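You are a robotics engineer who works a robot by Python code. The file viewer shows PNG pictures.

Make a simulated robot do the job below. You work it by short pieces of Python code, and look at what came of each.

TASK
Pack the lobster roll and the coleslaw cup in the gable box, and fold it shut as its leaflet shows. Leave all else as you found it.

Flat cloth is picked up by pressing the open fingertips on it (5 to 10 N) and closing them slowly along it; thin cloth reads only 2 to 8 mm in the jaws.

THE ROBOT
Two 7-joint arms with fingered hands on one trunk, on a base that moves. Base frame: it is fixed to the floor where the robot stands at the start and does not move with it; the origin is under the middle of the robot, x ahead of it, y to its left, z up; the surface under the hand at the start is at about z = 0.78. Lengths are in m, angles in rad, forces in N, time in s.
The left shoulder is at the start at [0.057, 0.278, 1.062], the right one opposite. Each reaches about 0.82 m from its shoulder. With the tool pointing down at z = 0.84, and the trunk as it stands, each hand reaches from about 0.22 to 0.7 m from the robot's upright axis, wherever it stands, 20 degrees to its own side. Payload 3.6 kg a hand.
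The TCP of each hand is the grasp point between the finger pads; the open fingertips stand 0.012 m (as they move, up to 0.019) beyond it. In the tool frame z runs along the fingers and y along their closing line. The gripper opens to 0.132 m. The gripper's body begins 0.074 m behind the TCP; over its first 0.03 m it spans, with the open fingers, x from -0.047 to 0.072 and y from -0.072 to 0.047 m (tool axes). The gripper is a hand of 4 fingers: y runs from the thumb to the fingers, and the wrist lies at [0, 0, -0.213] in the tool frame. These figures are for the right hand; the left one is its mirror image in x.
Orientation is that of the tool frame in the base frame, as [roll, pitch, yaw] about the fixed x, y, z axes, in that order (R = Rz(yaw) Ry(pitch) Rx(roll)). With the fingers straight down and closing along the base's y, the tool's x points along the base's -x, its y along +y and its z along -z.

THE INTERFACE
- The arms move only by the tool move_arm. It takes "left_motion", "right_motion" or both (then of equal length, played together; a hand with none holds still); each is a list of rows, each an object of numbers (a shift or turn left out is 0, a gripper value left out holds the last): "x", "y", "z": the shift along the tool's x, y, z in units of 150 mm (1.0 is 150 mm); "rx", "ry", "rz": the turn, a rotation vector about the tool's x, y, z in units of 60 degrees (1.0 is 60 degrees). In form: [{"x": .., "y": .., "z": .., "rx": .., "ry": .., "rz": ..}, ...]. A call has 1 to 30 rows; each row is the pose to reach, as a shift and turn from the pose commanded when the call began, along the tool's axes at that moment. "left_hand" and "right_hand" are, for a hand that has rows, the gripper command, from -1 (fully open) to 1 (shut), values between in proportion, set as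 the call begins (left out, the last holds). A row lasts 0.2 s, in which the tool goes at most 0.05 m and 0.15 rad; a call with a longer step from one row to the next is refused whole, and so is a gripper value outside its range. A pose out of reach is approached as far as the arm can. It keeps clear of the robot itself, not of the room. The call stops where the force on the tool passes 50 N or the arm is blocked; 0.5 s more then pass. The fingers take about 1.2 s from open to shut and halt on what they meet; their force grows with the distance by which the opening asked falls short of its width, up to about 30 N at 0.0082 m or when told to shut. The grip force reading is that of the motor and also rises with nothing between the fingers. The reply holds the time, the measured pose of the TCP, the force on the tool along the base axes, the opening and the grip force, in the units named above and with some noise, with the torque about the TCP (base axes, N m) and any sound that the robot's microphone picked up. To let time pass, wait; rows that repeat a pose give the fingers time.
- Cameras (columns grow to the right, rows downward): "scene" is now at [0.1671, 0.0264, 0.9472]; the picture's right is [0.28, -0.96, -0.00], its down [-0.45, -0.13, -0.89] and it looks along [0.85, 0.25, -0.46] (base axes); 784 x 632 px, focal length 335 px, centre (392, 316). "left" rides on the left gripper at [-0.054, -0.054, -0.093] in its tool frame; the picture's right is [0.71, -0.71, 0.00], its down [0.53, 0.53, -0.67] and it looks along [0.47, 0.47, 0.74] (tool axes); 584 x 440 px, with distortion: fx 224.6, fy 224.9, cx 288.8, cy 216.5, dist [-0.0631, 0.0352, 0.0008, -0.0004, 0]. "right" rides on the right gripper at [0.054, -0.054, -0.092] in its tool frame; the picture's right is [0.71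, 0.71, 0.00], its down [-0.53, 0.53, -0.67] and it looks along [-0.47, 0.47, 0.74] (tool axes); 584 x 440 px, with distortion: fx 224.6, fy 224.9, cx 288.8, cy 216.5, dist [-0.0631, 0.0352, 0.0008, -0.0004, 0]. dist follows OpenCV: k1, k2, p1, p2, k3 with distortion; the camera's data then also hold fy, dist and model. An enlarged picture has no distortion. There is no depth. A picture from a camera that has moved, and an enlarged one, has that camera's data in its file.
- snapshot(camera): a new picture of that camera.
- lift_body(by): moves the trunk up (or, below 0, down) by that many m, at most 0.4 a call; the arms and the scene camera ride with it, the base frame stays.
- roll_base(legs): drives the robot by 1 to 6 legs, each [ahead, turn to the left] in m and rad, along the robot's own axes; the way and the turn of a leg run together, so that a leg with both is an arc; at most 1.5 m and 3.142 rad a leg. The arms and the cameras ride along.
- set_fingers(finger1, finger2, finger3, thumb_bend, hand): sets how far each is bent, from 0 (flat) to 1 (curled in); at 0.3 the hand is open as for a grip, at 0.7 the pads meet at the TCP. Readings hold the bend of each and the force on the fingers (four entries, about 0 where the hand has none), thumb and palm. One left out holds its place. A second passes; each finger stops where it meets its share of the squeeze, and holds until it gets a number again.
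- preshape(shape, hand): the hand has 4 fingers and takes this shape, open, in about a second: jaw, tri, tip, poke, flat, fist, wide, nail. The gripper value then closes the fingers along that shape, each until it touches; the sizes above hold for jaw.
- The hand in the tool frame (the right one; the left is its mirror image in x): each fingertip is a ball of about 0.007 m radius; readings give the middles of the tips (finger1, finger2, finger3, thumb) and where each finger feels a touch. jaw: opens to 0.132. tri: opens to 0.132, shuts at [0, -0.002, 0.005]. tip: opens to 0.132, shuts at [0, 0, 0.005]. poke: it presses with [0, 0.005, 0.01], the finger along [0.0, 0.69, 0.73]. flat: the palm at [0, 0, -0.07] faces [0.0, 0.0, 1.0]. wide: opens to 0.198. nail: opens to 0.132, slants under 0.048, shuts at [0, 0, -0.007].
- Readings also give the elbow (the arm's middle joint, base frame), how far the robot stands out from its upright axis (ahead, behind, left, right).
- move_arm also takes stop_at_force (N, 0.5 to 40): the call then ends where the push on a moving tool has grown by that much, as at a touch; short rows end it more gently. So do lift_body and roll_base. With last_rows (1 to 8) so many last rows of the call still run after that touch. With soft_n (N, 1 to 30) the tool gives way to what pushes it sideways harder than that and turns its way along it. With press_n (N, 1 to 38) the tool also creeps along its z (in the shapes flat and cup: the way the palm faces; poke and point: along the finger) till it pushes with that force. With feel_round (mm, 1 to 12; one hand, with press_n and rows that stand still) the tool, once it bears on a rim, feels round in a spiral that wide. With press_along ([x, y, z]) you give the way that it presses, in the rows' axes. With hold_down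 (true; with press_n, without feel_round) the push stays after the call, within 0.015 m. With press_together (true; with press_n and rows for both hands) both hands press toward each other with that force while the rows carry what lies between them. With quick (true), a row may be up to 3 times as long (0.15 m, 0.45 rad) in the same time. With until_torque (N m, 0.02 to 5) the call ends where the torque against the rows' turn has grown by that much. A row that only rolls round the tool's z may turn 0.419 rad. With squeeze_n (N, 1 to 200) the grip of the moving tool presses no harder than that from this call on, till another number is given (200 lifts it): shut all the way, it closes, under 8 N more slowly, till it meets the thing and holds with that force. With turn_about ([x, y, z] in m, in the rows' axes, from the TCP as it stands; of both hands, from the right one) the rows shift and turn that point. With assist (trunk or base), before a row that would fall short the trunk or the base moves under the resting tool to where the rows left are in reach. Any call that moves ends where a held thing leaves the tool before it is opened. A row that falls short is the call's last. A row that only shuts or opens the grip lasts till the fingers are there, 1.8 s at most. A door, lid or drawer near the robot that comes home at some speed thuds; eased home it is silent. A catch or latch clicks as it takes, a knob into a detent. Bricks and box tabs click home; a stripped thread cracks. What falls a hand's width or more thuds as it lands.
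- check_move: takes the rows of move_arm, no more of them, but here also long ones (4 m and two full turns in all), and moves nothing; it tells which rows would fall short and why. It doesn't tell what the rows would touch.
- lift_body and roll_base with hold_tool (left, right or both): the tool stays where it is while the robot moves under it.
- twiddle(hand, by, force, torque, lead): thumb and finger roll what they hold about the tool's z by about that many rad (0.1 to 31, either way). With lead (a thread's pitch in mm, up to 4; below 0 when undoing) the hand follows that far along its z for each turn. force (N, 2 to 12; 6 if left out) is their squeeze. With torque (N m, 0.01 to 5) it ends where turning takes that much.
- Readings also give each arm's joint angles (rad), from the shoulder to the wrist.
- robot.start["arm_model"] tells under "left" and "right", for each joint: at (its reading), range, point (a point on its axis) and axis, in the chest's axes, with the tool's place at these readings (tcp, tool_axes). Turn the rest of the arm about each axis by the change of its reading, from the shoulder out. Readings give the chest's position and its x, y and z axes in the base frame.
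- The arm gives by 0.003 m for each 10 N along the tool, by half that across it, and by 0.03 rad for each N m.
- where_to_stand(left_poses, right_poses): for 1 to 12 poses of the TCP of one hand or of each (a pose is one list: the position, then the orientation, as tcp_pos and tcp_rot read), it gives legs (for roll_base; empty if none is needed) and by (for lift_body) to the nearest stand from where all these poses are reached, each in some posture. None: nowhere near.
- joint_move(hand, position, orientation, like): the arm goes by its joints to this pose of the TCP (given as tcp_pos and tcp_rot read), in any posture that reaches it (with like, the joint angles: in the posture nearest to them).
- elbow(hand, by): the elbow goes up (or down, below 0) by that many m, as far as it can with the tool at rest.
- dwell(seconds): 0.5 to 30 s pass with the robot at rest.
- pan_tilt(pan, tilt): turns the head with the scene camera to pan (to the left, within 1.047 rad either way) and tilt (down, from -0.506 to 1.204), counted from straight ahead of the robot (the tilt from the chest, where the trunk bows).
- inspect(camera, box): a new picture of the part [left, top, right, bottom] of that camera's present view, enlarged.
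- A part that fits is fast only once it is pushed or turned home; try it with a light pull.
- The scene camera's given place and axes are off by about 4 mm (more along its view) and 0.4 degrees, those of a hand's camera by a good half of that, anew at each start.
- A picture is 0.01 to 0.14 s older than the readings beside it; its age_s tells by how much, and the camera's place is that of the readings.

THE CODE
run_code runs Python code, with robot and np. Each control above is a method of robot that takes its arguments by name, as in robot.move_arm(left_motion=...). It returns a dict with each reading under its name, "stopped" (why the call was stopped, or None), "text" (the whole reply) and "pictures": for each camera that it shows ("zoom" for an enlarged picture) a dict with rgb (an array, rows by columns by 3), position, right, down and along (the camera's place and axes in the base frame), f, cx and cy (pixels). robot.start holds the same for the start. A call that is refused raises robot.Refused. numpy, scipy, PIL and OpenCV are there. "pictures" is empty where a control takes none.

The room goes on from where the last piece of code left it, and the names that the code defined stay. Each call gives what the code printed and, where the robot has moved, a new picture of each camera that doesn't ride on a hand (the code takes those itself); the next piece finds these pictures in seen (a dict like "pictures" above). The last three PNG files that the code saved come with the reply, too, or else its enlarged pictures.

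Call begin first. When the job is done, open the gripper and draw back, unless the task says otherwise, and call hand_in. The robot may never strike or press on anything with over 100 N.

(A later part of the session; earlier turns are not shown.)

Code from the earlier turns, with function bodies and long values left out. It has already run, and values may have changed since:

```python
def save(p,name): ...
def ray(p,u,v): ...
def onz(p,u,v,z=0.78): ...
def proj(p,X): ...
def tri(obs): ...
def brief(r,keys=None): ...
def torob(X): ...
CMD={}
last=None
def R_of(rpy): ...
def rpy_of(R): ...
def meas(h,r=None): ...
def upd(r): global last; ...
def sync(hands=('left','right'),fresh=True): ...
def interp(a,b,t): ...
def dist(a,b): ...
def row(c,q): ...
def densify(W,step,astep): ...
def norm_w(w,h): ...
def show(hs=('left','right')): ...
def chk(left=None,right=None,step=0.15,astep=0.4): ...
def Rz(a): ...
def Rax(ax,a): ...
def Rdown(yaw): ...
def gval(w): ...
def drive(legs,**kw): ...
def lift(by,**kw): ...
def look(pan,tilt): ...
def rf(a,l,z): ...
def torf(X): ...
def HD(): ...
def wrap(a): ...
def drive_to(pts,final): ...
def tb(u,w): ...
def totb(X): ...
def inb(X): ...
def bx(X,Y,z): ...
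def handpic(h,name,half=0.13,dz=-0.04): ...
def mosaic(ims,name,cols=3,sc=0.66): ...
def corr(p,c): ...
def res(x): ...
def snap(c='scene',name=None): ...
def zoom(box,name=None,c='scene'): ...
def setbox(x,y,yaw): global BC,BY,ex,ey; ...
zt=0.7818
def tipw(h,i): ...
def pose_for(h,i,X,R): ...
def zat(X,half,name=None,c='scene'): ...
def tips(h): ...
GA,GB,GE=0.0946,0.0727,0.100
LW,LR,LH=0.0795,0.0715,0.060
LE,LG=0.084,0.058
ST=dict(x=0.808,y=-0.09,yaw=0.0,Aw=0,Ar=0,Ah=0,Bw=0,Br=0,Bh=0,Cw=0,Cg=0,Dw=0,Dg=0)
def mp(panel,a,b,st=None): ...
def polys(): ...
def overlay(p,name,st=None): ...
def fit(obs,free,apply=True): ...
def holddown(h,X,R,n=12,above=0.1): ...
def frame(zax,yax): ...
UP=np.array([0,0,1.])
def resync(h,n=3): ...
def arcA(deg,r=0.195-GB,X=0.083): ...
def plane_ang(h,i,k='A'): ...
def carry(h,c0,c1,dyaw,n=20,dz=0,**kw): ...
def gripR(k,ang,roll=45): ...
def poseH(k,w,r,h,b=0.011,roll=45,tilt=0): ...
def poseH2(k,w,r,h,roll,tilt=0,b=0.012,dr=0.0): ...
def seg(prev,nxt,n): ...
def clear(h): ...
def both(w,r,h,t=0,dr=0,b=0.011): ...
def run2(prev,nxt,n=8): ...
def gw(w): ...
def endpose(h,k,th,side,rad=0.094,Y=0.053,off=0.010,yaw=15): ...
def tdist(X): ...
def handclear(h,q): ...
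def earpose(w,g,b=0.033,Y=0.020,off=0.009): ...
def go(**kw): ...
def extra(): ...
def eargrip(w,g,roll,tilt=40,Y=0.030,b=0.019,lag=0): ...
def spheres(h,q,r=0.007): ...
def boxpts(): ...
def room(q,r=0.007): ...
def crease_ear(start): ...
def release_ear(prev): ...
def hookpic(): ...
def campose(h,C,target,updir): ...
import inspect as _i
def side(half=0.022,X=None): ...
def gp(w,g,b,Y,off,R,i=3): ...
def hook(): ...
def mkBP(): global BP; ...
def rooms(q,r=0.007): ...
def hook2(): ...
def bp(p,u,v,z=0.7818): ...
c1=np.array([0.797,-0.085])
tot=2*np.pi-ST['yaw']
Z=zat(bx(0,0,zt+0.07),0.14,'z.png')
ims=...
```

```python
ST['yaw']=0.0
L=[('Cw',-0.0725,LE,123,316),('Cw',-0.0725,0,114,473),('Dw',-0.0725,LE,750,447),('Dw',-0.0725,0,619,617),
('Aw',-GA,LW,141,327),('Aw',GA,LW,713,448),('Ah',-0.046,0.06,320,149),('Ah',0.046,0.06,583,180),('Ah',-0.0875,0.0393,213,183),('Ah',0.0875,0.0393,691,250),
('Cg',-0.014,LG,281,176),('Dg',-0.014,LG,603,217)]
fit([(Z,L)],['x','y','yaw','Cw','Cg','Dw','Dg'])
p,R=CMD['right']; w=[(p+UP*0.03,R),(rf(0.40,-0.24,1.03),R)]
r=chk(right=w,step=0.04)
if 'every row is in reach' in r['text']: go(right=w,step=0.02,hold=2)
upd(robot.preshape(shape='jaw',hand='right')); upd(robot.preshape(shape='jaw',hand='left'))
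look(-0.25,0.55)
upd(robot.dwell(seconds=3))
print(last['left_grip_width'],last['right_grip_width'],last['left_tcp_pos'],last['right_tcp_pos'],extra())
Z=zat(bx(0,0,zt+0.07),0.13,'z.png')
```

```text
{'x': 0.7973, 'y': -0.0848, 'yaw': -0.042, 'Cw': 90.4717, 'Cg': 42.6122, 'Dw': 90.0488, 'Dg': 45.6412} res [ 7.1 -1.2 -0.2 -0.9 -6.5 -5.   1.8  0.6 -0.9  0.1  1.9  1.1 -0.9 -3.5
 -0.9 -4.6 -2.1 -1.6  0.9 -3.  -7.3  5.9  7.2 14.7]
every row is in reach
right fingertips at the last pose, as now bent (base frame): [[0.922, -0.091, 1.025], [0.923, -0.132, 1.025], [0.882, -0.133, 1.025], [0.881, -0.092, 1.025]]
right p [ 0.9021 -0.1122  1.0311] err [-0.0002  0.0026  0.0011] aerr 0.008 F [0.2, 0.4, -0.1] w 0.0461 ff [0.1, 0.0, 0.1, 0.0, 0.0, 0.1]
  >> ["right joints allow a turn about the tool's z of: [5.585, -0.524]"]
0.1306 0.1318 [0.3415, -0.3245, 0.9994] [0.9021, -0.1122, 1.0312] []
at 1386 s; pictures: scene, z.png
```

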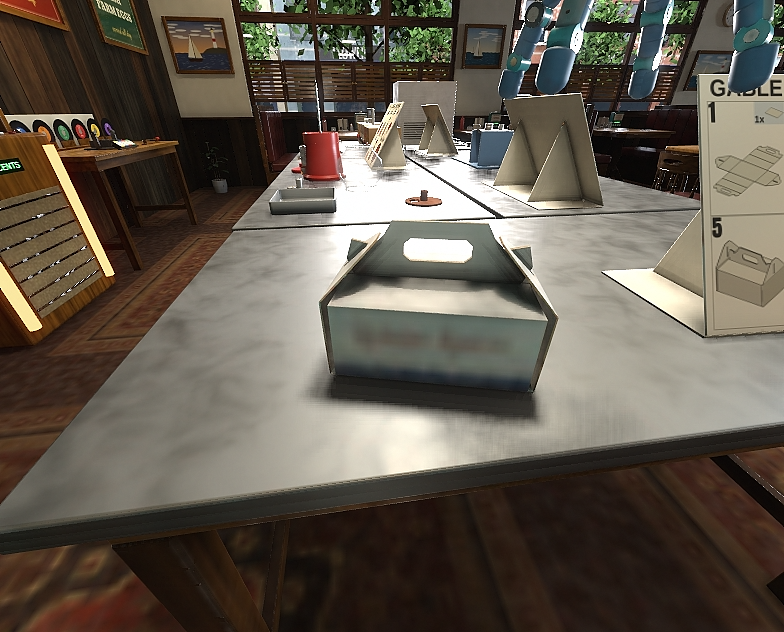

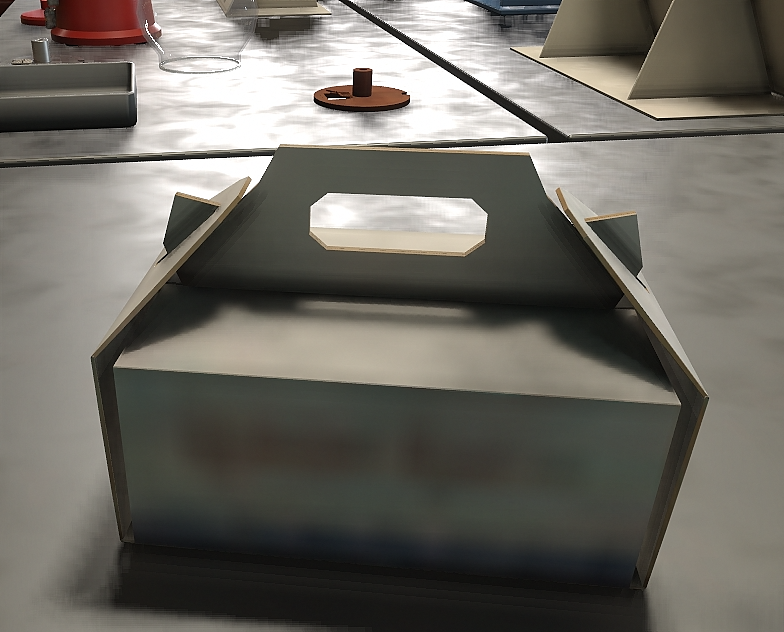

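```python
look(-0.85,0.5)
S=snap('scene','s.png')
zoom([330,90,784,456],'z.png');
```

```text
at 1387 s; pictures: scene, s.png, z.png
```

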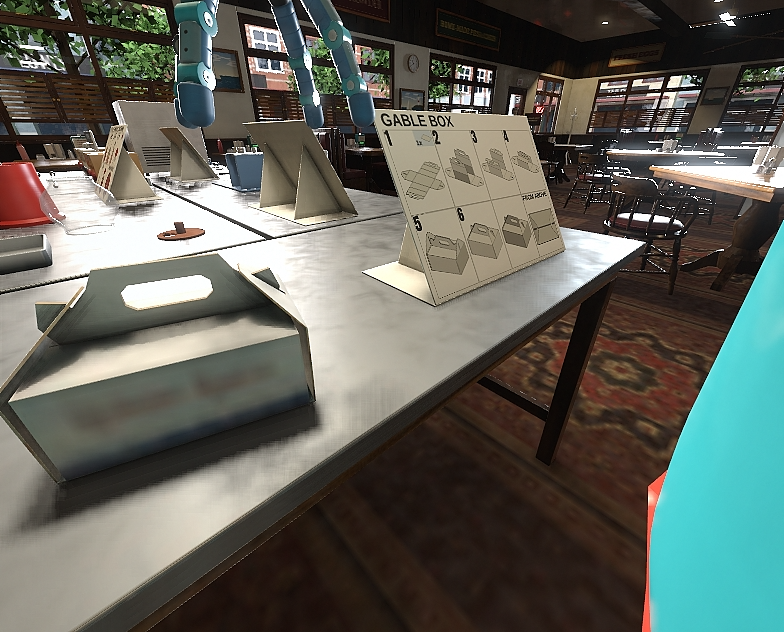

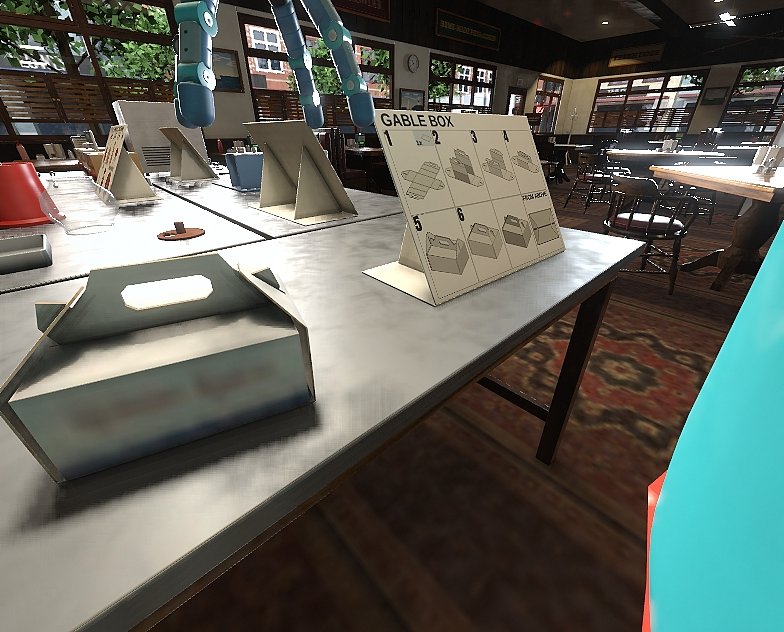

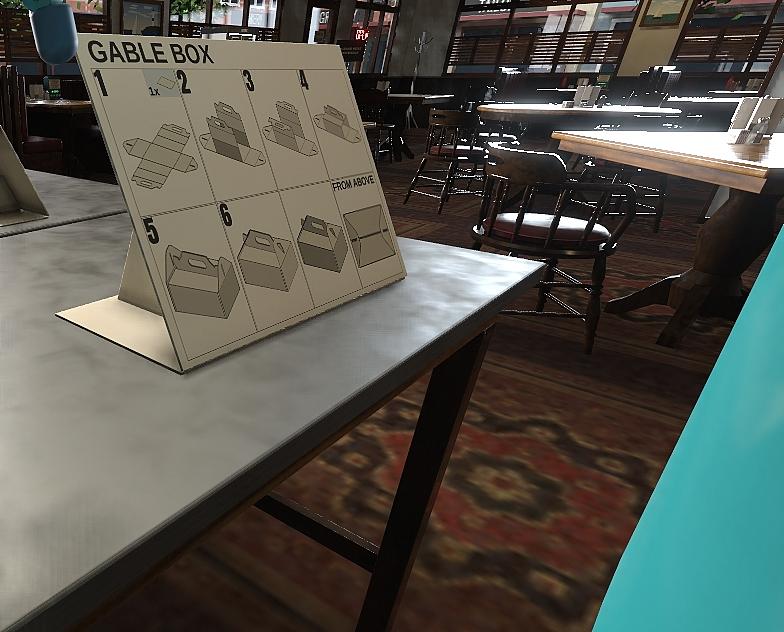

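Request:
hand_in()

```text
Handed in.
```

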